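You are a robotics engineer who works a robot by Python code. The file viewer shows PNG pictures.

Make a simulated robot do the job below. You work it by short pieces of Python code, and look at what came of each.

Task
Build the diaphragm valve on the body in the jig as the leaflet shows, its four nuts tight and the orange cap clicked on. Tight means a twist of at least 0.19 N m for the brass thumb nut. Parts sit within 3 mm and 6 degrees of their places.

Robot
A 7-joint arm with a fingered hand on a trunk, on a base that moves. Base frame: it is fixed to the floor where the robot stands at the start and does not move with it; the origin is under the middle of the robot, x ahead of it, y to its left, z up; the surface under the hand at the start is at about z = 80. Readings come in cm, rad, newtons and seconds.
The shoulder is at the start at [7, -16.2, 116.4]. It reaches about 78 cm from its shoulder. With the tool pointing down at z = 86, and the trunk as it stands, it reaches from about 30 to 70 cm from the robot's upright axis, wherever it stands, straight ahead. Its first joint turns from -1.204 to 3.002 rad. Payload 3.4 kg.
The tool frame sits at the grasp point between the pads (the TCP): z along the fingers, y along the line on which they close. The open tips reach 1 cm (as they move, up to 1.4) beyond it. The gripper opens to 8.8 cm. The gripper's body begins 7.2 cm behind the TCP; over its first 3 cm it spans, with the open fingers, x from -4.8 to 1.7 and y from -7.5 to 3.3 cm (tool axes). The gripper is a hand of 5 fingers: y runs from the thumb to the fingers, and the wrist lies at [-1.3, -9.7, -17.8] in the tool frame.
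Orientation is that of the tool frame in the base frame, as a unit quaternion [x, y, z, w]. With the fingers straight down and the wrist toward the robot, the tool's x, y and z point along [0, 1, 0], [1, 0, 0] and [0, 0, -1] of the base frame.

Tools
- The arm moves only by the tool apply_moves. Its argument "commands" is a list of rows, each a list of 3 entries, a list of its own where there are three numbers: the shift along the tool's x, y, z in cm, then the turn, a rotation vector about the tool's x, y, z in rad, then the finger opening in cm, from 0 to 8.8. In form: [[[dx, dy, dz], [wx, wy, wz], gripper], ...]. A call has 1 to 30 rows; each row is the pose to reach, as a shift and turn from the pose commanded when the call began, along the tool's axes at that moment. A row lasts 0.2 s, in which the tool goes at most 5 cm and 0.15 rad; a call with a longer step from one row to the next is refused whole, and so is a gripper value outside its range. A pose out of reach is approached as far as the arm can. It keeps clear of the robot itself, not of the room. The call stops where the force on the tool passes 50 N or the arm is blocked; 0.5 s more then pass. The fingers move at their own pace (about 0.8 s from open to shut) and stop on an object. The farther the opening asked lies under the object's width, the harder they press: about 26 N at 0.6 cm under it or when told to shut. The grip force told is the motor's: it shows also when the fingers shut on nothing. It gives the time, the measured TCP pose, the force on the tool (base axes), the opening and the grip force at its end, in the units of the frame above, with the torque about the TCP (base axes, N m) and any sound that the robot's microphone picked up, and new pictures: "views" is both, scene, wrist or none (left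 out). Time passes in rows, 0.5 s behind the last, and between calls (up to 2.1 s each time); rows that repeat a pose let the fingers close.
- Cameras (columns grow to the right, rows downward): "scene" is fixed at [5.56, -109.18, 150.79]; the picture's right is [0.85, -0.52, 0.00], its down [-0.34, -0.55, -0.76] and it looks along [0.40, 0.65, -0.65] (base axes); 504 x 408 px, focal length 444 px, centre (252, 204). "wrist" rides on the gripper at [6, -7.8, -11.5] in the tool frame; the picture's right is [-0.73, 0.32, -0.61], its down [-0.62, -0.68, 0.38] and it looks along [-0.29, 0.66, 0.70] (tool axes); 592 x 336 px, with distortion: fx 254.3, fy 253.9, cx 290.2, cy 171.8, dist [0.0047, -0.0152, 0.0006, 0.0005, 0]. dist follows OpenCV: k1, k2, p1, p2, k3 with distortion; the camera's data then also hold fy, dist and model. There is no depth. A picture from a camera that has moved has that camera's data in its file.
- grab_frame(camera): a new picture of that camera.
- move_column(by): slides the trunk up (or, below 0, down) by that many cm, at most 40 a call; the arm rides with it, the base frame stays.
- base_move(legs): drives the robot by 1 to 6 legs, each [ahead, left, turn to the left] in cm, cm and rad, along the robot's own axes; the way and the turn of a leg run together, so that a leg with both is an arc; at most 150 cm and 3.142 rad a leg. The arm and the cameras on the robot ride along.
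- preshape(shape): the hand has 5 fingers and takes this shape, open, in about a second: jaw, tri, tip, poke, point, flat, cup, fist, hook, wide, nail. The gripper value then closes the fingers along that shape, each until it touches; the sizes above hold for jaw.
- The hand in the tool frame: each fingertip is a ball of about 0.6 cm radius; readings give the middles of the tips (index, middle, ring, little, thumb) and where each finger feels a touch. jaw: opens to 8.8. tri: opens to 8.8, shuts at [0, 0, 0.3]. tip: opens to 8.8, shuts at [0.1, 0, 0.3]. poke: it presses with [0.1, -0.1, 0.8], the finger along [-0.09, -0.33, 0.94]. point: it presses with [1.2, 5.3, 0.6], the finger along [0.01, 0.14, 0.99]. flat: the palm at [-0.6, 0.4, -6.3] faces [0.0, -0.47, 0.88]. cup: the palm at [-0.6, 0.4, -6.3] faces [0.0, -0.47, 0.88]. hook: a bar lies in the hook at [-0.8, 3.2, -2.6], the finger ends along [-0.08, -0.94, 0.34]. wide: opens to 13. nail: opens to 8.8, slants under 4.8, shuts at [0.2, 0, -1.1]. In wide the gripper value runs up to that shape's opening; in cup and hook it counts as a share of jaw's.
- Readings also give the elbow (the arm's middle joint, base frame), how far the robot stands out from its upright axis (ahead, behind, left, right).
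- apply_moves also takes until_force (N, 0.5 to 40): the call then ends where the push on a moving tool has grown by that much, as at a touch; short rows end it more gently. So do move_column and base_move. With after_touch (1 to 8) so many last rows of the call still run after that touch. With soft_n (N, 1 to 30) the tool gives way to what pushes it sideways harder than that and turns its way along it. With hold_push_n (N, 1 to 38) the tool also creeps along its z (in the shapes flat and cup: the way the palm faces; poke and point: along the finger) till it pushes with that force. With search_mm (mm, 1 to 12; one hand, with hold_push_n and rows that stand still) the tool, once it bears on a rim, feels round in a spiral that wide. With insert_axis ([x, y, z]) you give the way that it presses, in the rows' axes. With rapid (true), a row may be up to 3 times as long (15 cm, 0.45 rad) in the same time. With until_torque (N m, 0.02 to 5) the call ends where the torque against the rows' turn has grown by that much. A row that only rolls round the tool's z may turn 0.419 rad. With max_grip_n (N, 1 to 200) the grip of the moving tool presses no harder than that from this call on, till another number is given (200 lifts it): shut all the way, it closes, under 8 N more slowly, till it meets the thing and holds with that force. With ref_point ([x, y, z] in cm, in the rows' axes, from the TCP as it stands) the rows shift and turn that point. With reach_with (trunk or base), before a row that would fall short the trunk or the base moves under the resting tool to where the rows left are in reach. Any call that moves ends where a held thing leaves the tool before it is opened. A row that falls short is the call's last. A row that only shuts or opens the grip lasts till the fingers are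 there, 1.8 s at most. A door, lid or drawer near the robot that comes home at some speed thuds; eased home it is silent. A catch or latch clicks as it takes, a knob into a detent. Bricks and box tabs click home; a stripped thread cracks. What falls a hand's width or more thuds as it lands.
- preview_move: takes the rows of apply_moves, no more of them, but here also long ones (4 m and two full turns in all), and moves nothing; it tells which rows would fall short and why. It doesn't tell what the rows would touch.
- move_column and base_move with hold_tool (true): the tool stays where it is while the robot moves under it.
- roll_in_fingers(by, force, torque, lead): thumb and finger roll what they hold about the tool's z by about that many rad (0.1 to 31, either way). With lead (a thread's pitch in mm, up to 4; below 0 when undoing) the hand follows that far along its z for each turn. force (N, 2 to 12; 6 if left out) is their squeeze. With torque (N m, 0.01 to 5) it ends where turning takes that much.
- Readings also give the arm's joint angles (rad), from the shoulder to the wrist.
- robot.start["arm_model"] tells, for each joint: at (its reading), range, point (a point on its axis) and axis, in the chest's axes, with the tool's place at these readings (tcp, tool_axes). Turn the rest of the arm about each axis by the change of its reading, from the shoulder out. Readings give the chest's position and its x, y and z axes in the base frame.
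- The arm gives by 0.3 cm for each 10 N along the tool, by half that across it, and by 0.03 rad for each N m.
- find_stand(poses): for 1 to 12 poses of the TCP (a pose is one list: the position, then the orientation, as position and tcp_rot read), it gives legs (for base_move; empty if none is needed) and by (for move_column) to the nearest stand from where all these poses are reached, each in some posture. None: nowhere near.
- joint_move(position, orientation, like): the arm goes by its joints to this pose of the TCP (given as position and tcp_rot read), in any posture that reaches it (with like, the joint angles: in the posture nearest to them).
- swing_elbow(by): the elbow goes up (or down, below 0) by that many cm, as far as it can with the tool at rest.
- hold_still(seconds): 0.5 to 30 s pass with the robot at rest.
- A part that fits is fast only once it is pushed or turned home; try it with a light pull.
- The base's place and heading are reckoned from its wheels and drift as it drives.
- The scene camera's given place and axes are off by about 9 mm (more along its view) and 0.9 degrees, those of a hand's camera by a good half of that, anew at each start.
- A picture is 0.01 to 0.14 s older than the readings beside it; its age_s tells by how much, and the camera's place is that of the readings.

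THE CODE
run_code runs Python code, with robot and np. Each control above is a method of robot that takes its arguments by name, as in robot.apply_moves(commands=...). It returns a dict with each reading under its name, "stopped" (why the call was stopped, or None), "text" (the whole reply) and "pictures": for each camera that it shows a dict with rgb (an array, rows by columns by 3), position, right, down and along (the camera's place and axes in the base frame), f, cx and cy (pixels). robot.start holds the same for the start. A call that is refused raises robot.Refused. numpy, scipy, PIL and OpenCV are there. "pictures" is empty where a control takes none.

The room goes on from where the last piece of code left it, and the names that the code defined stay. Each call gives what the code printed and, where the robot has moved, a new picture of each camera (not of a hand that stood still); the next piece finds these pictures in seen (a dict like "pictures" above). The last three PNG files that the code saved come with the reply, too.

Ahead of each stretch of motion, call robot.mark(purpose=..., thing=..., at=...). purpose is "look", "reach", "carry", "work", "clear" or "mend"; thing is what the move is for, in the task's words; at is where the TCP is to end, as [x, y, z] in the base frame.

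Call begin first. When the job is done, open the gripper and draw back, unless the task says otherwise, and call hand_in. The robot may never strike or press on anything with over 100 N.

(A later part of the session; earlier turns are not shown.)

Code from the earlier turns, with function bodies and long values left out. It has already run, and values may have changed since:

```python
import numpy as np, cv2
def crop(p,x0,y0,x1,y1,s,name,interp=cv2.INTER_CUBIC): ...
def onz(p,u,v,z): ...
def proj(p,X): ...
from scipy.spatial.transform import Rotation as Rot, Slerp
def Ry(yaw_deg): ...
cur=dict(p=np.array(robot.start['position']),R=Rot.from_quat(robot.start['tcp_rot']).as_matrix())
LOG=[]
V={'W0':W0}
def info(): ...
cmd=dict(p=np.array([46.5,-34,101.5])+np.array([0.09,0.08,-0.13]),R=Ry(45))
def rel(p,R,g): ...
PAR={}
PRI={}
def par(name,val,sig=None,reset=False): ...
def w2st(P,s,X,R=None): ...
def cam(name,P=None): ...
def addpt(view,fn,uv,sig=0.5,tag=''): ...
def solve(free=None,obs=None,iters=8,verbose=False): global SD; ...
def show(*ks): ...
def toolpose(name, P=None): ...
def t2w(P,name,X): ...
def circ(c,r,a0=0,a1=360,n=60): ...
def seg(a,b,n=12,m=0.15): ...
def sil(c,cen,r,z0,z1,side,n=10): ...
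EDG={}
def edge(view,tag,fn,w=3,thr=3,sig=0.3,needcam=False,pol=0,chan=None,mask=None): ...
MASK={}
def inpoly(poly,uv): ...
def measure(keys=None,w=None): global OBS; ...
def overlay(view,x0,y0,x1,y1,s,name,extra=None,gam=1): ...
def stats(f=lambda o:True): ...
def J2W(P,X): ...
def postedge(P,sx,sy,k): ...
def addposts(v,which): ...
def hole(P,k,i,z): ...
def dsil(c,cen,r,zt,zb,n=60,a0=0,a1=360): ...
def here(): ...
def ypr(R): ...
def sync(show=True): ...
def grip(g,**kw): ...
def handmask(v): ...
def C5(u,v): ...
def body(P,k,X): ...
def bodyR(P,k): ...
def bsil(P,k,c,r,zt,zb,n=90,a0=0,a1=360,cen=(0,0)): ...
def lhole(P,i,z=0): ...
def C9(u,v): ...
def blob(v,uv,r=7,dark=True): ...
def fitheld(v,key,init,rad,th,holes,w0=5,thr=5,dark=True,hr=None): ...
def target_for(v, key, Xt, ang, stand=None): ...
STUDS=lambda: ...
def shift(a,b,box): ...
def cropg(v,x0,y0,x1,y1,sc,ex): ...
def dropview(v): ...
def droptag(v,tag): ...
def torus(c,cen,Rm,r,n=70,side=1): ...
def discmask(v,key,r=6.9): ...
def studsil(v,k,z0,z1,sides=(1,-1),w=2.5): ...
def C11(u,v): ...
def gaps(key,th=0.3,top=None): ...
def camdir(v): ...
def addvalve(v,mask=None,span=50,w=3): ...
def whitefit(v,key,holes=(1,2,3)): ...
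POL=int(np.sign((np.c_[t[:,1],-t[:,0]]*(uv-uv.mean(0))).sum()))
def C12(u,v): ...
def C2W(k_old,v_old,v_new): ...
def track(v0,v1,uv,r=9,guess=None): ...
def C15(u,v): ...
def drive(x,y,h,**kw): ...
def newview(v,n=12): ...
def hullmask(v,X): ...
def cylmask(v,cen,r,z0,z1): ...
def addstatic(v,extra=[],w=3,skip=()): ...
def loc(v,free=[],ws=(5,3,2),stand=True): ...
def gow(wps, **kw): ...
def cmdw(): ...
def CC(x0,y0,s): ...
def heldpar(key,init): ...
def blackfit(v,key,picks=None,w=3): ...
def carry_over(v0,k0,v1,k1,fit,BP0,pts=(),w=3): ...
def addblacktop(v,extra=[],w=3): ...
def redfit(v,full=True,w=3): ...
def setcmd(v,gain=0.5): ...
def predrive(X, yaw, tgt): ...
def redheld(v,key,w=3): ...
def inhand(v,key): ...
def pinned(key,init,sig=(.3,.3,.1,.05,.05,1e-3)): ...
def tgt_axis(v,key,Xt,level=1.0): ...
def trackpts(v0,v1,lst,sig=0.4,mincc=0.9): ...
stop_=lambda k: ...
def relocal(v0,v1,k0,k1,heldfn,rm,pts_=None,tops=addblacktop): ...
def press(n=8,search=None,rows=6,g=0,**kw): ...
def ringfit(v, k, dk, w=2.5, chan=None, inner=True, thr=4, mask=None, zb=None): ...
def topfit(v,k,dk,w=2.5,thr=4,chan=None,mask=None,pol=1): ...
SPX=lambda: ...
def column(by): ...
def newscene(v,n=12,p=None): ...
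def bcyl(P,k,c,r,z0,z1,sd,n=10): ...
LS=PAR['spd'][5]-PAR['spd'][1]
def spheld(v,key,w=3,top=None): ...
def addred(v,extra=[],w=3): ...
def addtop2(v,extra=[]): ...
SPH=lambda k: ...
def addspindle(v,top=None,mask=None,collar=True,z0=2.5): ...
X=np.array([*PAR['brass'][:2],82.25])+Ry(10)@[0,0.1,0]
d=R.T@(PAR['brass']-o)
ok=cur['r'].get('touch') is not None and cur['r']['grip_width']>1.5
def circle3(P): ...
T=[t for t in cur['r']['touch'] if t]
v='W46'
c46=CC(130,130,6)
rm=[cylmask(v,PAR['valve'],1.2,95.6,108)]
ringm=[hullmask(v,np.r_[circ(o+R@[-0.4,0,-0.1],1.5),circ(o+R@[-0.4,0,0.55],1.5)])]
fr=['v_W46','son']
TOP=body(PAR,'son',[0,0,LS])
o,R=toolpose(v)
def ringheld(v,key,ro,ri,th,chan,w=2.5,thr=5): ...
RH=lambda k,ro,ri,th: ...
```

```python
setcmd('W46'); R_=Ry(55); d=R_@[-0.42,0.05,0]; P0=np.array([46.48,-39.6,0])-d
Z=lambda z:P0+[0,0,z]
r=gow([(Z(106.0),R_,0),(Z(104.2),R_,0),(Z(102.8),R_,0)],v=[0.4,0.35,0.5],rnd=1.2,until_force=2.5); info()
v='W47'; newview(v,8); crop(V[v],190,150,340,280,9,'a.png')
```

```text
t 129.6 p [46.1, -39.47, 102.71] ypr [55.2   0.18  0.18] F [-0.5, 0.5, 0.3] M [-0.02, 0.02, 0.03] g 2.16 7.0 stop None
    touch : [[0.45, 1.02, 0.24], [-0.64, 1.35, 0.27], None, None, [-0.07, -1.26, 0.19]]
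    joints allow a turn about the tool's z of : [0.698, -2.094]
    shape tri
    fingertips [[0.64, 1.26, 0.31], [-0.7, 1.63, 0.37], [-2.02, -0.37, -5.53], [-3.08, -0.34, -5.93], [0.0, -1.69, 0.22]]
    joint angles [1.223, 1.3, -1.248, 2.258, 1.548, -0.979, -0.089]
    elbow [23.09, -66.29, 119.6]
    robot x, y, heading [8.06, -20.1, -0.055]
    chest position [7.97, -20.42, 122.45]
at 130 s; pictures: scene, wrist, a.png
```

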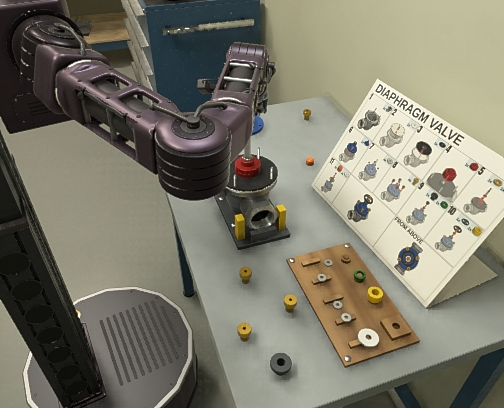

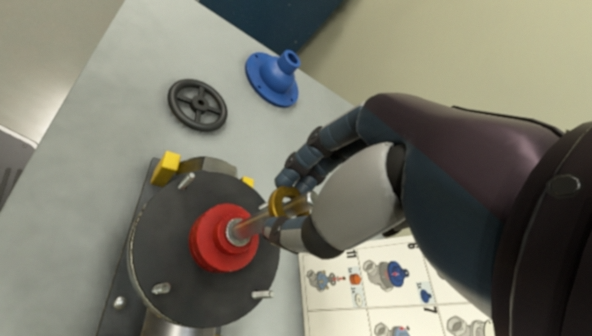

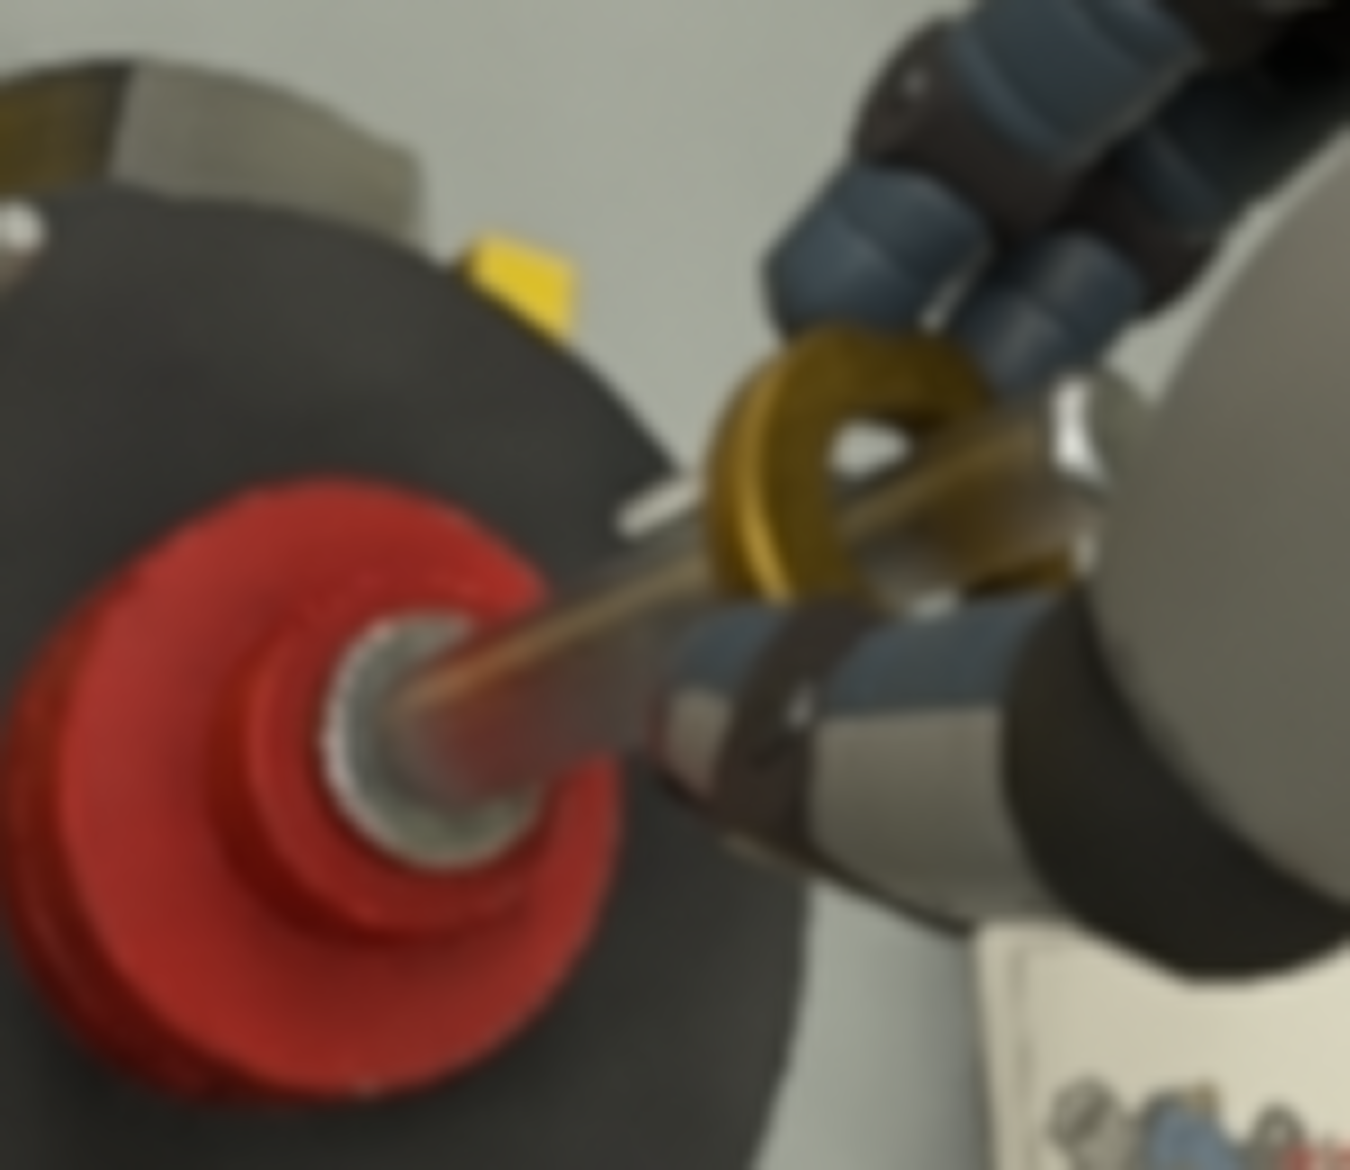

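```python
import inspect
print(cur.keys())
print(P0, cmdw())
info()
```

```text
dict_keys(['p', 'R', 'r', 'stand', 'g'])
[ 46.10727732 -39.4000555    0.        ] (array([ 46.10727732, -39.4000555 , 102.8       ]), array([[-0.81915204,  0.57357644,  0.        ],
       [ 0.57357644,  0.81915204,  0.        ],
       [ 0.        ,  0.        , -1.        ]]))
    shape tri
    fingertips [[0.64, 1.26, 0.31], [-0.7, 1.63, 0.37], [-2.02, -0.37, -5.53], [-3.08, -0.34, -5.93], [0.0, -1.69, 0.22]]
    joint angles [1.223, 1.3, -1.248, 2.258, 1.548, -0.979, -0.089]
    elbow [23.09, -66.29, 119.6]
    robot x, y, heading [8.06, -20.1, -0.055]
    chest position [7.97, -20.42, 122.45]
at 130 s; pictures: none, as the robot has not moved
```

```python
print(cur['r'].keys())
from PIL import Image
crop(V['W47'],0,0,592,336,2,'a.png')
crop(V['W47'],230,100,380,230,7,'b.png')
```

```text
dict_keys(['stopped', 'text', 'time', 'position', 'tcp_rot', 'wrist_force', 'moment', 'grip_width', 'grasp_force', 'shape', 'fingertips', 'touch', 'joint angles', 'elbow', "joints allow a turn about the tool's z of", 'trunk travel left (down, up)', 'robot x, y, heading', 'stands out', 'chest position', 'chest axes', 'pictures'])
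at 130 s; pictures: a.png, b.png
```

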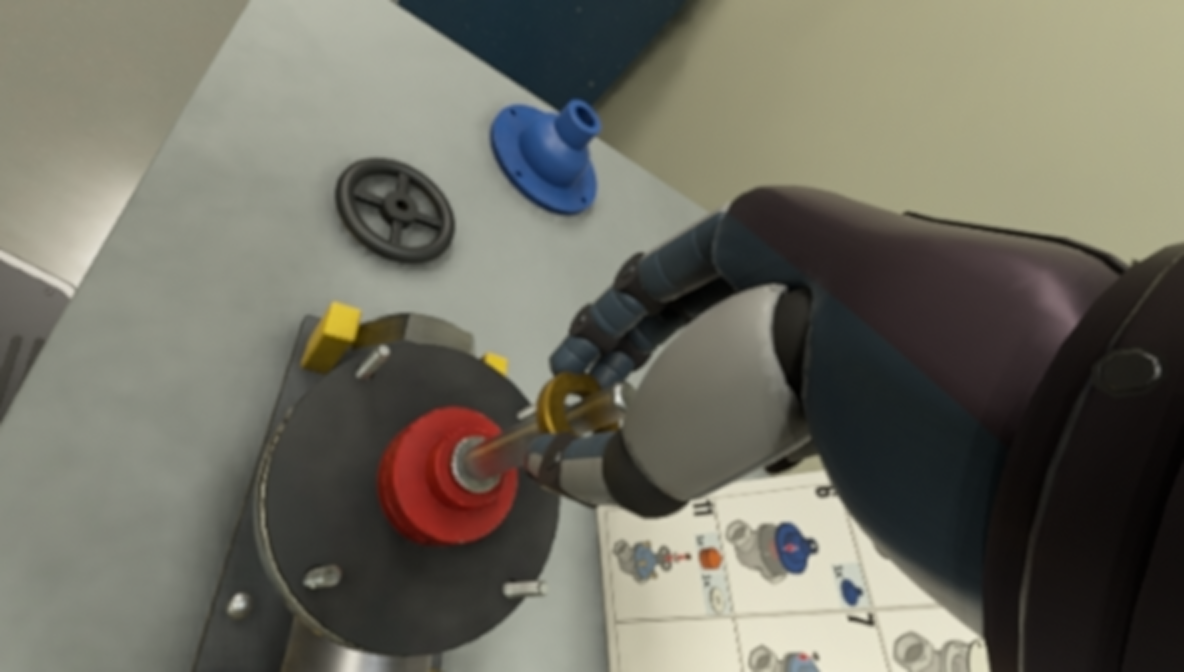

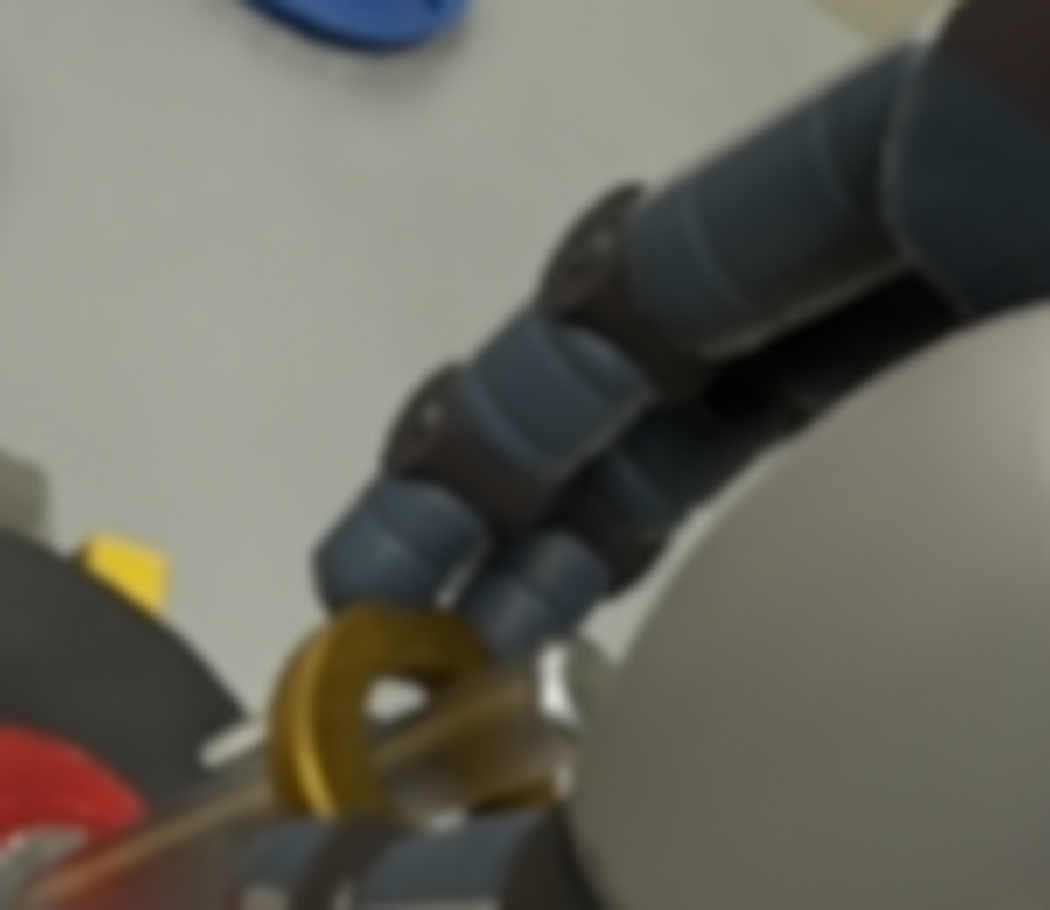

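```python
print(cur['r']['touch'], cur['r']['position'], cur['r']['wrist_force'])
print([k for k in PAR if not k.startswith('v_')])
v='W47'
addstatic(v); addtop2(v); addspindle(v)
loc(v,stand=False)
o,R=toolpose(v); print(o, ypr(R) if callable(ypr) else '')
tp=np.array([t for t in cur['r']['touch'].values()]) if isinstance(cur['r']['touch'],dict) else None
print(tp)
print('spindle at z', body(PAR,'son',[0,0,6.5]), 'in tool', R.T@(body(PAR,'son',[0,0,6.5])-o))
overlay(v,150,120,380,330,4,'a.png')
```

```text
[[0.45, 1.02, 0.24], [-0.64, 1.35, 0.27], None, None, [-0.07, -1.26, 0.19]] [46.1, -39.47, 102.71] [-0.5, 0.5, 0.3]
['he', 'sc', 'st0', 'st1', 'valve', 'vd', 'jfr', 'nut4', 'nut2', 'wh0', 'yellow', 'post_fl', 'blue_h1', 'lBL', 'nut1', 'pin', 'w1', 'w4', 'wheelhub', 'screw1', 'lBR', 'w3', 'blue_h3', 'white_h', 'blackhub', 'disc', 'wh1', 'bscrew2', 'post_bl', 'w2', 'post_fr', 'screw2', 'orange', 'blue_h2', 'jfl', 'jbl', 'spindle_top', 'bscrew', 'wh2', 'jig', 'post', 'plate', 'flange', 'white', 'wd', 'black', 'bd', 'lTL', 'table', 'white2', 'h9', 'h10', 'h11', 'wheel', 'bon', 'bond', 'fb', 'pe', 'h12', 'wr', 'h13', 'h14', 'stop', 'st2', 'won', 'bh', 'h21', 'h22', 'kon', 'pinon', 'st3', 'red', 'rd', 'st4', 'h28', 'h29', 'h30', 'h31', 'ron', 'brass', 'green', 'sp', 'spd', 'board', 'brassd', 'greend', 'yellowd', 'discd', 'wad', 'h39', 'h40', 'son', 'h46']
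fit: n 308 median|r| 0.138
fit: n 319 median|r| 0.149
fit: n 315 median|r| 0.147
v_W47 [-0.0228 -0.0736 -0.0255 -0.0005 -0.0024  0.0013] +- [0.011 0.014 0.011 0.001 0.    0.001]
[ 46.06152024 -39.36136879 102.7564412 ] [55.06  0.02  0.19]
None
spindle at z [ 46.49776192 -39.58464422 102.14728782] in tool [-0.48747882  0.06703335  0.60753394]
at 130 s; pictures: a.png
```

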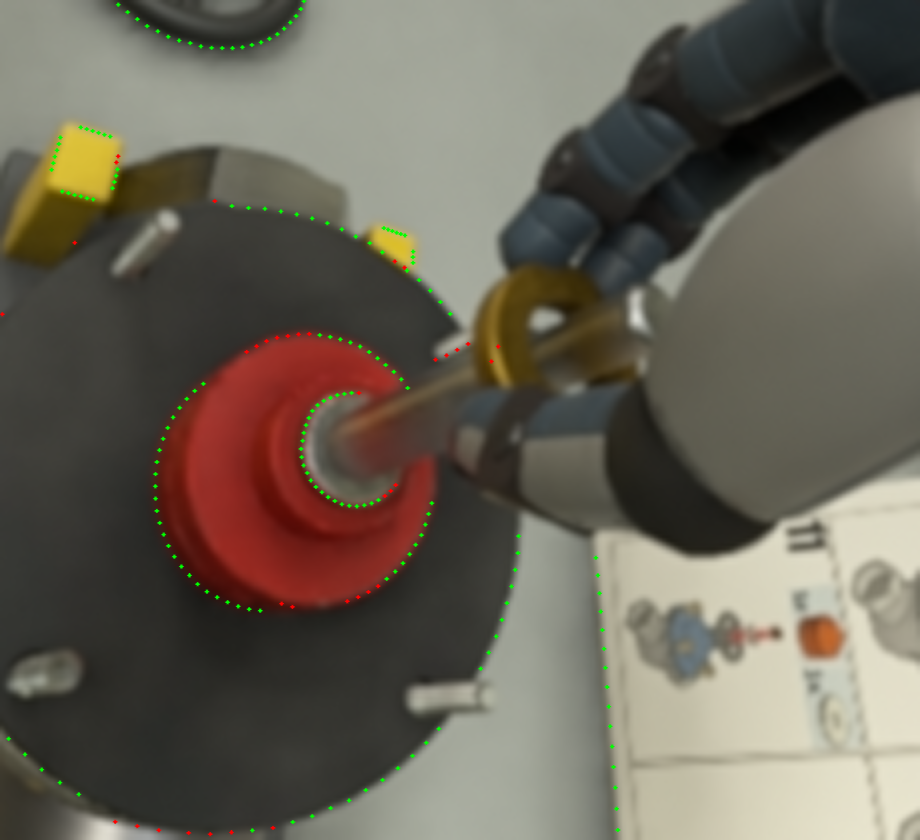

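```python
T=[t for t in cur['r']['touch'] if t is not None]; print(circle3(T), PAR['brassd'], PAR['h46'])
print([ (k) for k in EDG if k[0]=='W46'])
print(inhand('W46','h46'))
o,R=toolpose('W47'); o6,R6=toolpose('W46')
Xh=o+R@inhand('W46','h46')[0]; print(Xh)
c=cam('W47')
ex=[circ(Xh,PAR['brassd'][0],0,359),circ(Xh,PAR['brassd'][1],0,359),circ(Xh-[0,0,0.4],PAR['brassd'][1],0,359)]+[bcyl(PAR,'son',c,0.5,6.3,9.15,s) for s in(1,-1)]+[bcyl(PAR,'son',c,0.7,0,6.2,s) for s in(1,-1)]+[body(PAR,'son',circ([0,0,9.15],0.5,0,359))]
overlay('W47',240,170,340,240,10,'a.png',extra=ex,gam=0.7)
```

```text
(array([-0.44616531,  0.02509033]), np.float64(1.3390136328057376)) [1.37300719 0.7159909 ] [ 46.87127913 -39.96456502 106.87722139  -0.01033469   0.00184035  -0.00000029]
[('W46', 'post-1-10'), ('W46', 'post-1-11'), ('W46', 'post-1-12'), ('W46', 'post-1-13'), ('W46', 'post-110'), ('W46', 'post-111'), ('W46', 'post-112'), ('W46', 'post-113'), ('W46', 'post1-10'), ('W46', 'post1-11'), ('W46', 'post1-12'), ('W46', 'post1-13'), ('W46', 'post110'), ('W46', 'post111'), ('W46', 'post112'), ('W46', 'post113'), ('W46', 'plate_l'), ('W46', 'wheel_o'), ('W46', 'leaf_b'), ('W46', 'leaf_l'), ('W46', 'kon'), ('W46', 'ron_o'), ('W46', 'son_c'), ('W46', 'son_s1'), ('W46', 'son_t1'), ('W46', 'son_s-1'), ('W46', 'son_t-1'), ('W46', 'held_o'), ('W46', 'held_in'), ('W46', 'held_if')]
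(array([-0.51,  0.13,  0.06]), array([-0.59,  0.11]))
[ 46.55387876 -39.54676987 102.69471988]
at 130 s; pictures: a.png
```

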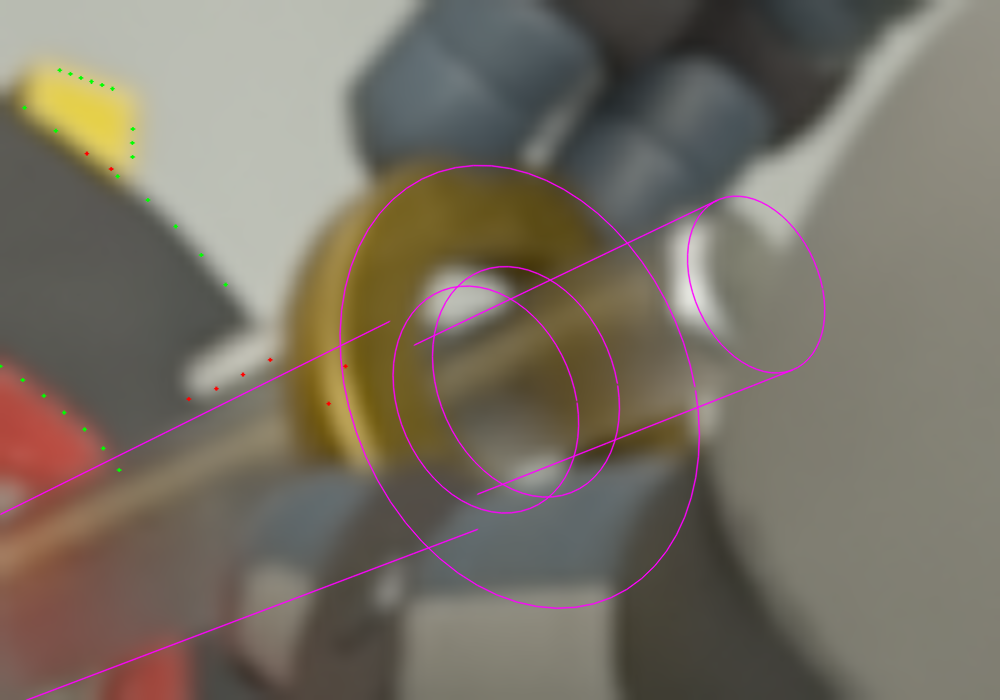

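```python
P0=P0+np.array([-0.02,-0.04,0]); Z=lambda z:P0+[0,0,z]
r=gow([(Z(102.5),R_,0),(Z(99.8),R_,0)],v=0.35,rnd=1.0,until_force=2.2)
print(r.get('touch'))
newview('W48'); crop(V['W48'],200,130,380,260,5,'a.png')
```

```text
t 132.1 p [46.2, -39.4, 99.74] ypr [55.2   0.07  0.22] F [0.2, 0.8, -0.4] M [0.0, 0.02, -0.03] g 2.03 7.0 stop None
    touch : [[0.52, 0.94, 0.27], [-0.79, 1.24, 0.31], None, None, [0.02, -1.3, 0.2]]
    joints allow a turn about the tool's z of : [0.873, -3.142]
[[0.52, 0.94, 0.27], [-0.79, 1.24, 0.31], None, None, [0.02, -1.3, 0.2]]
at 132 s; pictures: scene, wrist, a.png
```

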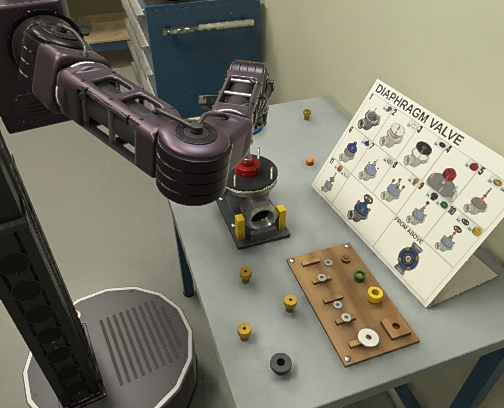

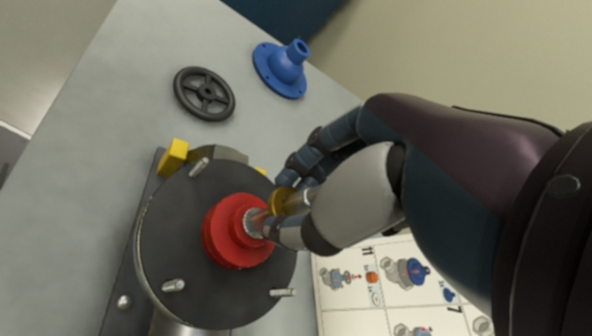

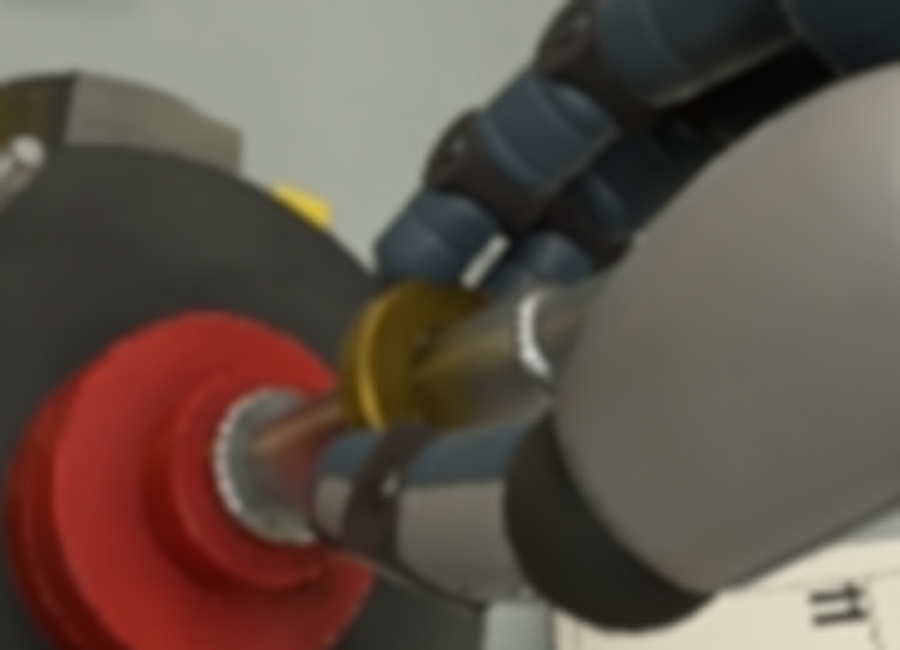

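```python
robot.mark(purpose='clear',thing='brass ring',at=[float(x) for x in cmd['p']])
r=grip(4.6)
newview('W49'); crop(V['W49'],180,150,340,290,6,'a.png'); crop(V['W49'],230,20,330,120,9,'b.png')
```

```text
t 133.6 p [46.21, -39.38, 99.72] ypr [55.2   0.18  0.18] F [0.3, 0.7, 0.7] M [0.01, -0.01, 0.02] g 4.58 0.0 stop None
    mean force : [-0.01, 0.22, -0.12]
    joints allow a turn about the tool's z of : [0.873, -3.142]
at 134 s; pictures: scene, wrist, a.png, b.png
```

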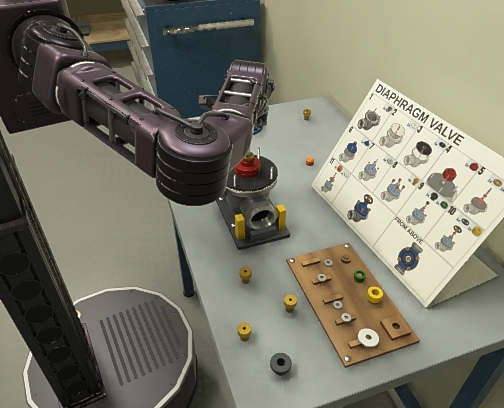

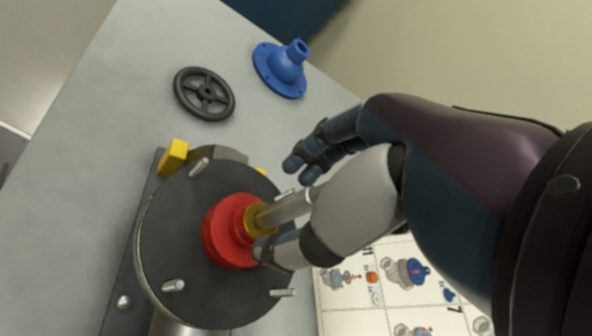

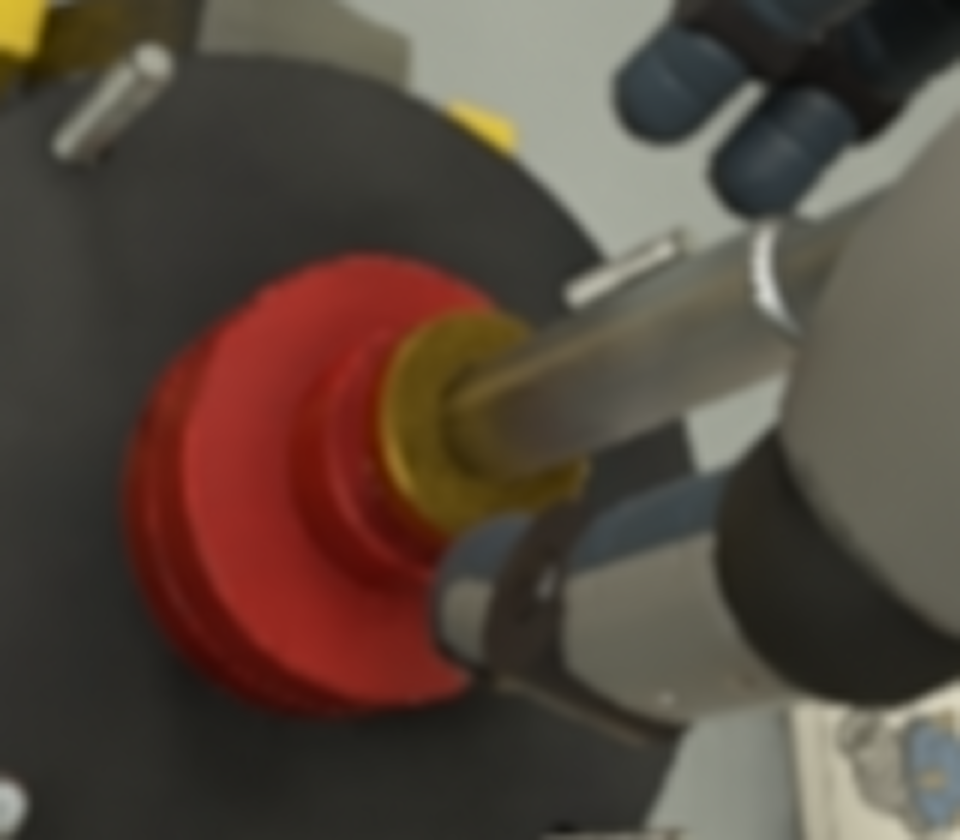

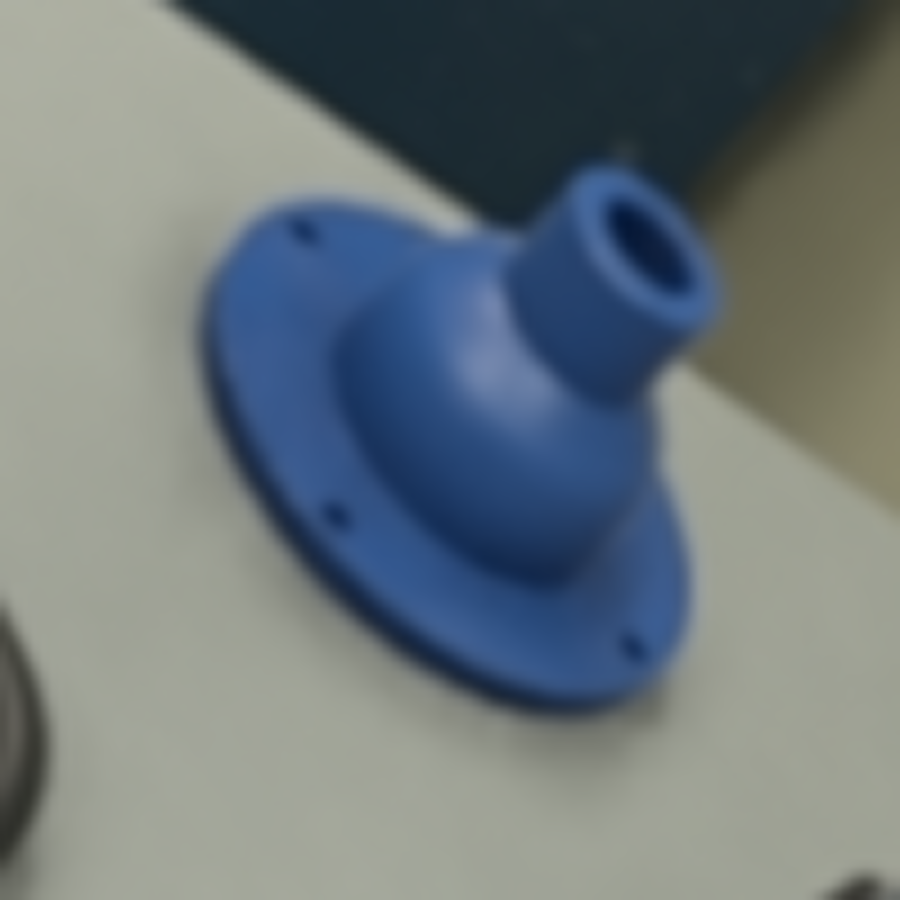

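```python
print(PAR['bon'],PAR['bond'])
v='W49'
addstatic(v); addtop2(v)
loc(v,stand=False)
par('bn',[65.4,-4.1,80.27,0,0,np.radians(42)],reset=True); PRI['bn']=(PAR['bn'].copy(),np.array([1,1,.02,.001,.001,.2]))
c=cam(v); C=CC(230,20,9)
Xn=[onz(c,*C(650,245),z) for z in (87,88,89,90)]; print(np.round(Xn,2))
for uv in [(303,232),(338,517),(632,648)]: print(onz(c,*C(*uv),81.1).round(2))
for vv in V:
    if V[vv]['stand'] is not None and 'v_'+vv in PAR:
        q=cam(vv); u=proj(q,np.array([65.4,-4.1,85]))[0]; d=np.array([65.4,-4.1,85])-q['position']
        if 0<u[0]<592 and 0<u[1]<336 and d@q['along']>0: print(vv,u.round(0),np.linalg.norm(d).round(0),end=' | ')
```

```text
[65.63371409 -3.92837205  0.73303829] [ 6.63580413 81.01595499]
fit: n 250 median|r| 0.132
fit: n 252 median|r| 0.123
fit: n 248 median|r| 0.119
v_W49 [-0.0246  0.0315 -0.1187 -0.0004 -0.0026 -0.0011] +- [0.013 0.015 0.012 0.001 0.    0.001]
[[66.15 -3.14 87.  ]
 [64.94 -4.79 88.  ]
 [63.72 -6.44 89.  ]
 [62.51 -8.09 90.  ]]
[61.45  0.27 81.1 ]
[61.27 -8.05 81.1 ]
[69.52 -8.33 81.1 ]
W0 [84. 13.] 67.0 | W3 [264.  58.] 51.0 | W4 [362. 163.] 30.0 | W5 [426. 155.] 28.0 | W7 [411. 148.] 26.0 | W8 [411. 147.] 26.0 | W11 [271.  79.] 55.0 | W12 [304. 129.] 57.0 | W13 [305. 128.] 57.0 | W14 [309. 124.] 56.0 | W15 [319. 116.] 55.0 | W16 [273.  51.] 54.0 | W17 [192.   9.] 49.0 | W21 [343. 105.] 56.0 | W22 [346.  94.] 55.0 | W23 [361.  84.] 53.0 | W24 [217.  19.] 51.0 | W28 [296.  69.] 55.0 | W29 [307.  55.] 54.0 | W30 [311.  50.] 53.0 | W31 [315.  47.] 53.0 | W39 [270.  77.] 59.0 | W40 [267.  76.] 57.0 | W41 [271.  71.] 57.0 | W42 [219.  31.] 61.0 | W46 [271.  77.] 59.0 | W47 [284.  66.] 56.0 | W48 [293.  56.] 55.0 | W49 [293.  56.] 55.0 |
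at 134 s; pictures: none, as the robot has not moved
```

```python
par('bnd',[6.65,0.8,2.0,7.4,1.2,4.8],[.3,.3,.4,1,.3,1],reset=True)
PAR['bn'][:2]=[65.5,-4.05]
def bnmodel(P,k,c):
    d=P['bnd']; ex=[body(P,k,circ([0,0,d[1]],d[0],0,359)),body(P,k,circ([0,0,0],d[0],0,359)),body(P,k,circ([0,0,d[3]],d[2],0,359)),body(P,k,circ([0,0,d[3]],d[4],0,359))]
    ex+=[bcyl(P,k,c,d[2],d[5],d[3],s) for s in (1,-1)]
    ex+=[body(P,k,circ([5.875*np.cos(a),5.875*np.sin(a),d[1]],0.35,0,359,20)) for a in np.arange(4)*np.pi/2]
    return ex
overlay('W49',230,20,330,120,8,'a.png',extra=bnmodel(PAR,'bn',cam('W49')))
overlay('W5',350,80,500,230,6,'b.png',extra=bnmodel(PAR,'bn',cam('W5')))
overlay('W4',290,90,440,240,6,'c.png',extra=bnmodel(PAR,'bn',cam('W4')))
```

```text
at 134 s; pictures: a.png, b.png, c.png
```

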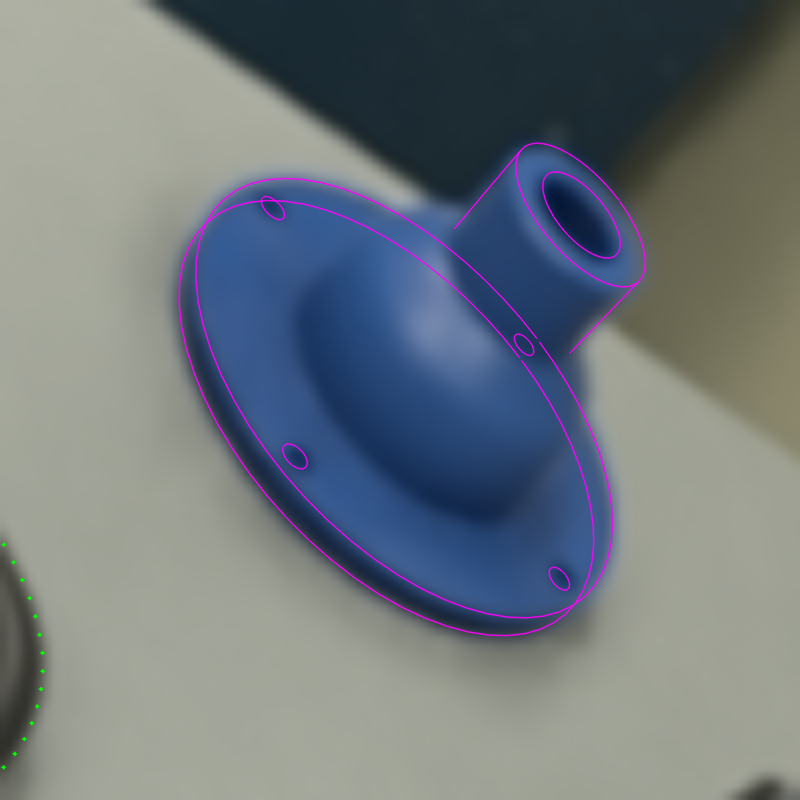

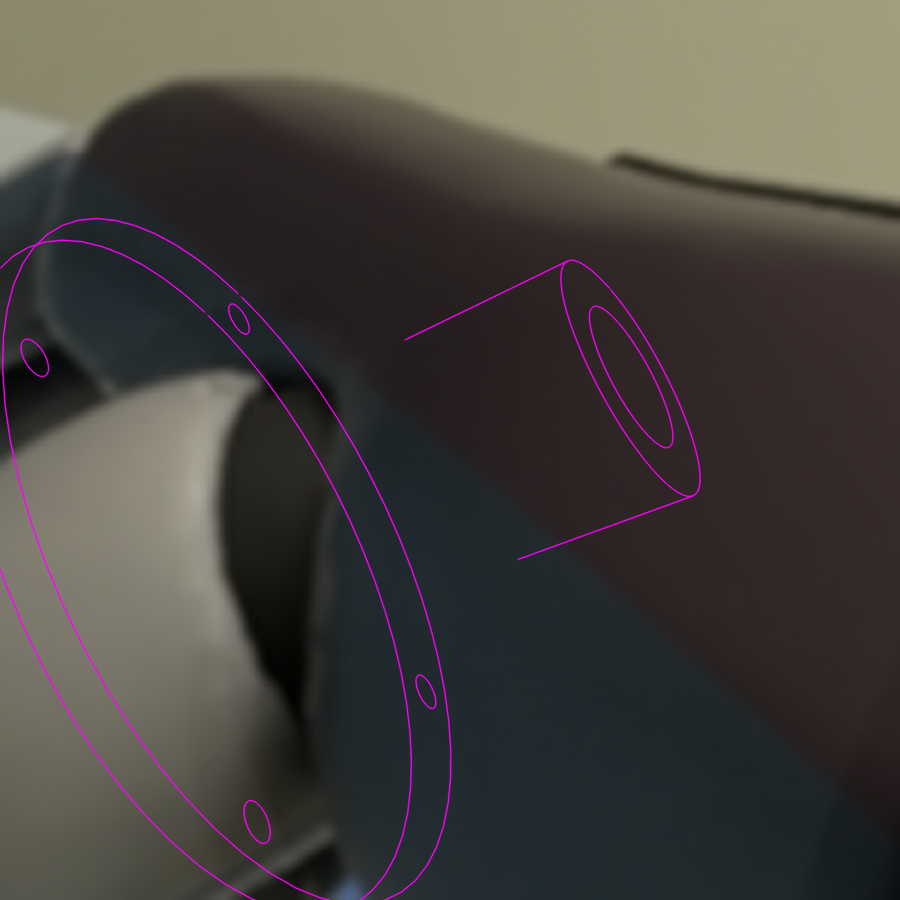

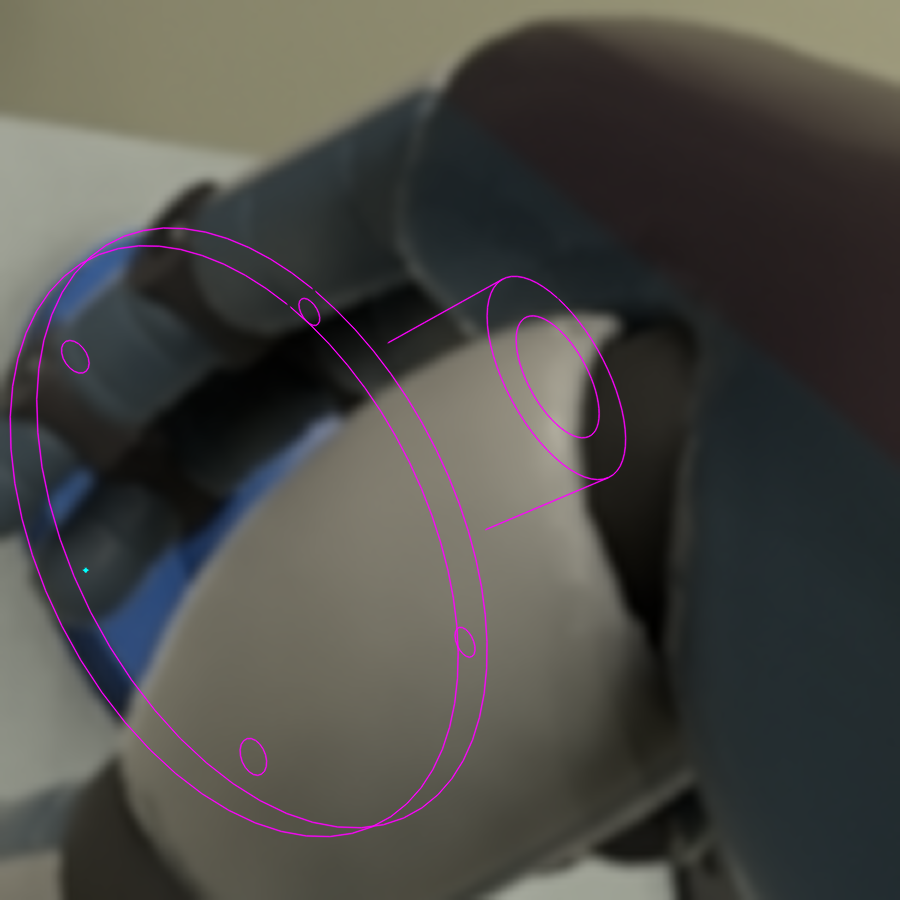

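```python
for k,vv in (('h28','W28'),('h29','W29'),('h31','W31')): print(inhand(vv,k))
def prev(wps,**kw):
    out=[]
    for X,R,g in wps:
        Xs,Rs=w2st(PAR,cur['stand'],X,R); out.append(rel(Xs,Rs,g))
    return robot.preview_move(commands=out)['text']
B=np.array([65.5,-4.05,0])
for yaw in (45,55,60,68):
    print(yaw,prev([(Z(107.5),R_,5),(B+[0,0,93],Ry(yaw),6.5),(B+[0,0,87.2],Ry(yaw),6.5),(B+[-2,-4,100],Ry(yaw),0),(Z(114),Ry(yaw-8.7),0),(Z(99),Ry(yaw-8.7),0)])[:500])
```

```text
(array([-0.12, -0.15,  3.08]), array([0.82, 0.47]))
(array([-0.09, -0.17,  3.  ]), array([ 0.6 , -0.15]))
(array([-0.12, -0.17,  2.97]), array([ 0.52, -0.8 ]))
45 every row is in reach
fingertips at the last pose, as now bent (base frame): [[48.0, -37.2, 98.6], [49.0, -38.3, 98.7], [47.0, -41.4, 103.7], [47.4, -42.3, 104.3], [43.8, -41.2, 98.7]]
55 every row is in reach
fingertips at the last pose, as now bent (base frame): [[47.6, -36.9, 98.6], [48.8, -37.9, 98.7], [47.3, -41.3, 103.7], [47.8, -42.0, 104.3], [44.1, -41.6, 98.7]]
60 every row is in reach
fingertips at the last pose, as now bent (base frame): [[47.4, -36.8, 98.6], [48.6, -37.6, 98.7], [47.5, -41.2, 103.7], [48.1, -41.9, 104.3], [44.3, -41.8, 98.7]]
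68 every row is in reach
fingertips at the last pose, as now bent (base frame): [[47.0, -36.6, 98.6], [48.4, -37.3, 98.7], [47.7, -41.0, 103.7], [48.4, -41.6, 104.3], [44.7, -42.0, 98.7]]
at 134 s; pictures: scene, wrist
```

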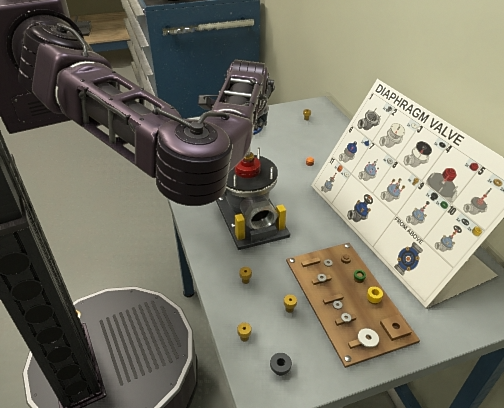

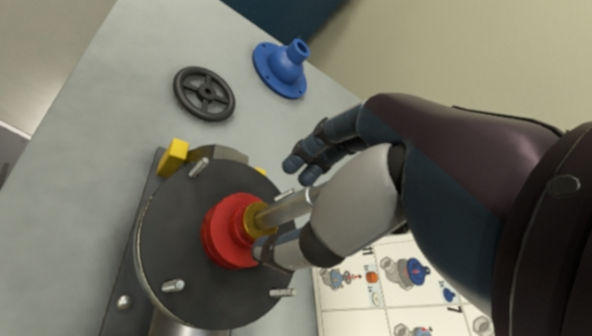

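```python
for r in LOG[-42:]:
    R=Rot.from_quat(r['tcp_rot']).as_matrix()
    print(r['time'],np.round(r['position'],0),ypr(R)[0].round(0),r['elbow'],r['joint angles'],r['chest position'][2],r['robot x, y, heading'])
```

```text
33.8 [ 46. -40.  97.] 74.0 [18.72, -64.76, 112.66] [1.203, 1.237, -1.267, 1.815, 2.121, -0.908, -0.984] 116.41 [0.26, -19.94, 0.003]
35.3 [ 46. -40.  96.] 74.0 [19.03, -64.45, 112.47] [1.173, 1.23, -1.272, 1.805, 2.117, -0.887, -1.011] 116.41 [0.26, -19.94, 0.003]
37.6 [ 46. -40.  93.] 74.0 [19.53, -64.5, 111.66] [1.131, 1.215, -1.314, 1.777, 2.128, -0.831, -1.082] 116.65 [0.26, -19.94, 0.003]
40.8 [ 47. -38. 101.] 50.0 [22.21, -63.38, 115.29] [1.459, 1.141, -1.349, 1.993, 1.59, -1.061, -0.03] 116.66 [0.26, -19.94, 0.003]
42.6 [ 55. -38. 101.] 39.0 [25.97, -57.84, 115.54] [1.459, 1.141, -1.349, 1.993, 1.59, -1.061, -0.031] 116.7 [12.79, -11.3, -0.197]
45.6 [ 79. -21.  86.] -5.0 [45.89, -32.93, 108.14] [1.288, 0.035, -1.475, 0.787, 0.852, -0.946, 0.822] 116.52 [12.8, -11.29, -0.199]
48.7 [ 79. -21.  82.] -5.0 [45.71, -29.49, 106.4] [1.216, -0.065, -1.475, 0.571, 0.826, -0.812, 0.763] 116.51 [12.8, -11.29, -0.199]
51.2 [ 79. -21.  82.] -5.0 [45.43, -29.83, 106.13] [1.215, -0.058, -1.475, 0.585, 0.82, -0.815, 0.768] 116.52 [12.8, -11.29, -0.199]
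56.0 [ 47. -40.  98.] 76.0 [21.21, -59.06, 114.6] [1.274, 1.299, -1.237, 2.012, 2.007, -1.213, -0.908] 116.85 [12.8, -11.29, -0.199]
57.6 [ 47. -39.  96.] 74.0 [20.7, -59.24, 113.7] [1.225, 1.307, -1.26, 2.044, 1.944, -1.127, -0.883] 116.84 [12.8, -11.29, -0.199]
60.9 [ 47. -39.  93.] 74.0 [20.51, -58.94, 112.96] [1.147, 1.3, -1.29, 2.03, 1.899, -1.052, -0.929] 116.84 [12.8, -11.29, -0.199]
63.9 [ 49. -37. 101.] 35.0 [21.08, -59.11, 115.23] [1.318, 1.306, -1.196, 2.281, 1.501, -1.075, 0.175] 116.85 [12.8, -11.29, -0.199]
66.5 [ 62.  -4. 101.] 81.0 [57.85, -40.02, 115.02] [1.316, 1.306, -1.196, 2.279, 1.503, -1.073, 0.171] 116.76 [17.98, -12.33, 0.597]
70.1 [93. -8. 88.] 15.0 [62.75, -26.84, 109.29] [1.216, 0.824, -1.274, 1.009, 0.979, -0.916, 0.632] 116.67 [17.98, -12.33, 0.597]
71.5 [93. -8. 83.] 15.0 [62.07, -25.49, 107.32] [1.138, 0.761, -1.264, 0.878, 0.984, -0.805, 0.592] 116.67 [17.98, -12.33, 0.597]
72.8 [93. -8. 83.] 15.0 [62.07, -25.49, 107.32] [1.138, 0.761, -1.264, 0.88, 0.983, -0.806, 0.593] 116.66 [17.98, -12.33, 0.597]
76.8 [ 60.  -4. 101.] 95.0 [58.54, -38.58, 114.4] [1.283, 1.267, -1.176, 2.236, 1.656, -1.072, -0.129] 116.87 [17.98, -12.33, 0.597]
79.2 [ 47. -39. 101.] 58.0 [24.39, -66.08, 114.45] [1.285, 1.267, -1.176, 2.236, 1.658, -1.073, -0.129] 116.78 [8.05, -20.1, -0.056]
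80.5 [ 47. -39.  98.] 58.0 [23.62, -66.02, 113.66] [1.211, 1.281, -1.211, 2.232, 1.588, -1.007, -0.164] 116.78 [8.06, -20.1, -0.055]
82.7 [ 47. -39.  96.] 58.0 [23.32, -66.19, 113.28] [1.18, 1.279, -1.223, 2.227, 1.56, -0.979, -0.171] 116.78 [8.06, -20.1, -0.056]
85.6 [ 46. -39.  95.] 58.0 [23.2, -66.15, 113.0] [1.15, 1.283, -1.232, 2.224, 1.536, -0.951, -0.182] 116.78 [8.06, -20.1, -0.055]
88.5 [ 47. -44. 102.] 35.0 [20.29, -67.0, 115.84] [1.272, 1.4, -1.121, 2.271, 1.499, -1.1, 0.222] 116.78 [8.06, -20.1, -0.056]
91.4 [ 51. -74.  99.] -15.0 [15.87, -67.76, 116.73] [1.124, 1.555, -1.112, 1.536, 1.424, -0.955, 0.229] 116.66 [8.06, -20.1, -0.055]
92.3 [ 51. -74.  99.] -15.0 [15.87, -67.76, 116.73] [1.124, 1.555, -1.112, 1.536, 1.422, -0.955, 0.23] 116.66 [8.06, -20.1, -0.055]
94.5 [ 53. -82.  93.] -25.0 [20.02, -66.96, 114.32] [1.171, 1.407, -1.285, 1.11, 1.491, -0.801, 0.112] 116.54 [8.06, -20.1, -0.055]
96.5 [ 52. -82.  90.] -25.0 [20.44, -66.76, 113.15] [1.101, 1.381, -1.297, 1.063, 1.531, -0.719, 0.086] 116.54 [8.06, -20.1, -0.055]
98.0 [ 53. -82.  90.] -25.0 [20.44, -66.76, 113.15] [1.101, 1.381, -1.297, 1.065, 1.531, -0.717, 0.086] 116.54 [8.06, -20.1, -0.055]
99.8 [ 52. -82.  91.] -25.0 [20.33, -67.03, 113.88] [1.117, 1.391, -1.286, 1.08, 1.517, -0.745, 0.093] 116.54 [8.06, -20.1, -0.055]
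101.6 [ 53. -82.  95.] -25.0 [19.86, -67.14, 114.53] [1.19, 1.421, -1.239, 1.134, 1.461, -0.864, 0.122] 116.54 [8.06, -20.1, -0.055]
102.9 [ 52. -82. 101.] -25.0 [19.93, -67.4, 120.79] [1.164, 1.419, -1.213, 1.134, 1.457, -0.862, 0.122] 122.69 [8.06, -20.1, -0.055]
107.3 [ 46. -40. 107.] 55.0 [23.24, -66.46, 120.78] [1.213, 1.292, -1.072, 2.248, 1.642, -1.112, -0.086] 123.07 [8.06, -20.1, -0.056]
109.4 [ 47. -40. 105.] 55.0 [22.89, -66.36, 120.09] [1.227, 1.302, -1.189, 2.236, 1.593, -0.984, -0.119] 122.74 [8.06, -20.1, -0.055]
111.6 [ 47. -40. 103.] 55.0 [22.81, -66.31, 119.6] [1.19, 1.307, -1.204, 2.238, 1.559, -0.948, -0.124] 122.74 [8.06, -20.1, -0.056]
115.2 [ 48. -45. 108.] 42.0 [20.71, -67.12, 121.51] [1.279, 1.389, -1.119, 2.169, 1.637, -1.096, -0.017] 122.74 [8.06, -20.1, -0.055]
118.0 [ 56. -65.  86.] 10.0 [23.18, -65.3, 115.18] [0.902, 1.232, -1.333, 1.326, 1.621, -0.504, -0.258] 122.67 [8.06, -20.1, -0.056]
118.9 [ 56. -64.  86.] 10.0 [23.28, -65.2, 114.95] [0.904, 1.232, -1.335, 1.328, 1.62, -0.504, -0.255] 122.67 [8.06, -20.1, -0.055]
120.9 [ 56. -64.  82.] 10.0 [24.14, -64.58, 113.07] [0.824, 1.162, -1.321, 1.227, 1.682, -0.436, -0.356] 122.67 [8.06, -20.1, -0.055]
122.2 [ 56. -64.  82.] 10.0 [24.14, -64.58, 113.07] [0.826, 1.162, -1.321, 1.227, 1.682, -0.436, -0.354] 122.67 [8.06, -20.1, -0.056]
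126.8 [ 46. -40. 107.] 55.0 [23.25, -66.14, 120.84] [1.326, 1.297, -1.196, 2.238, 1.663, -1.082, -0.093] 122.45 [8.06, -20.1, -0.055]
129.6 [ 46. -39. 103.] 55.0 [23.09, -66.29, 119.6] [1.223, 1.3, -1.248, 2.258, 1.548, -0.979, -0.089] 122.45 [8.06, -20.1, -0.055]
132.1 [ 46. -39. 100.] 55.0 [23.06, -66.25, 118.52] [1.152, 1.297, -1.283, 2.244, 1.475, -0.909, -0.103] 122.45 [8.06, -20.1, -0.055]
133.6 [ 46. -39. 100.] 55.0 [23.06, -66.25, 118.52] [1.152, 1.295, -1.285, 2.243, 1.473, -0.909, -0.103] 122.45 [8.06, -20.1, -0.055]
at 134 s; pictures: none, as the robot has not moved
```

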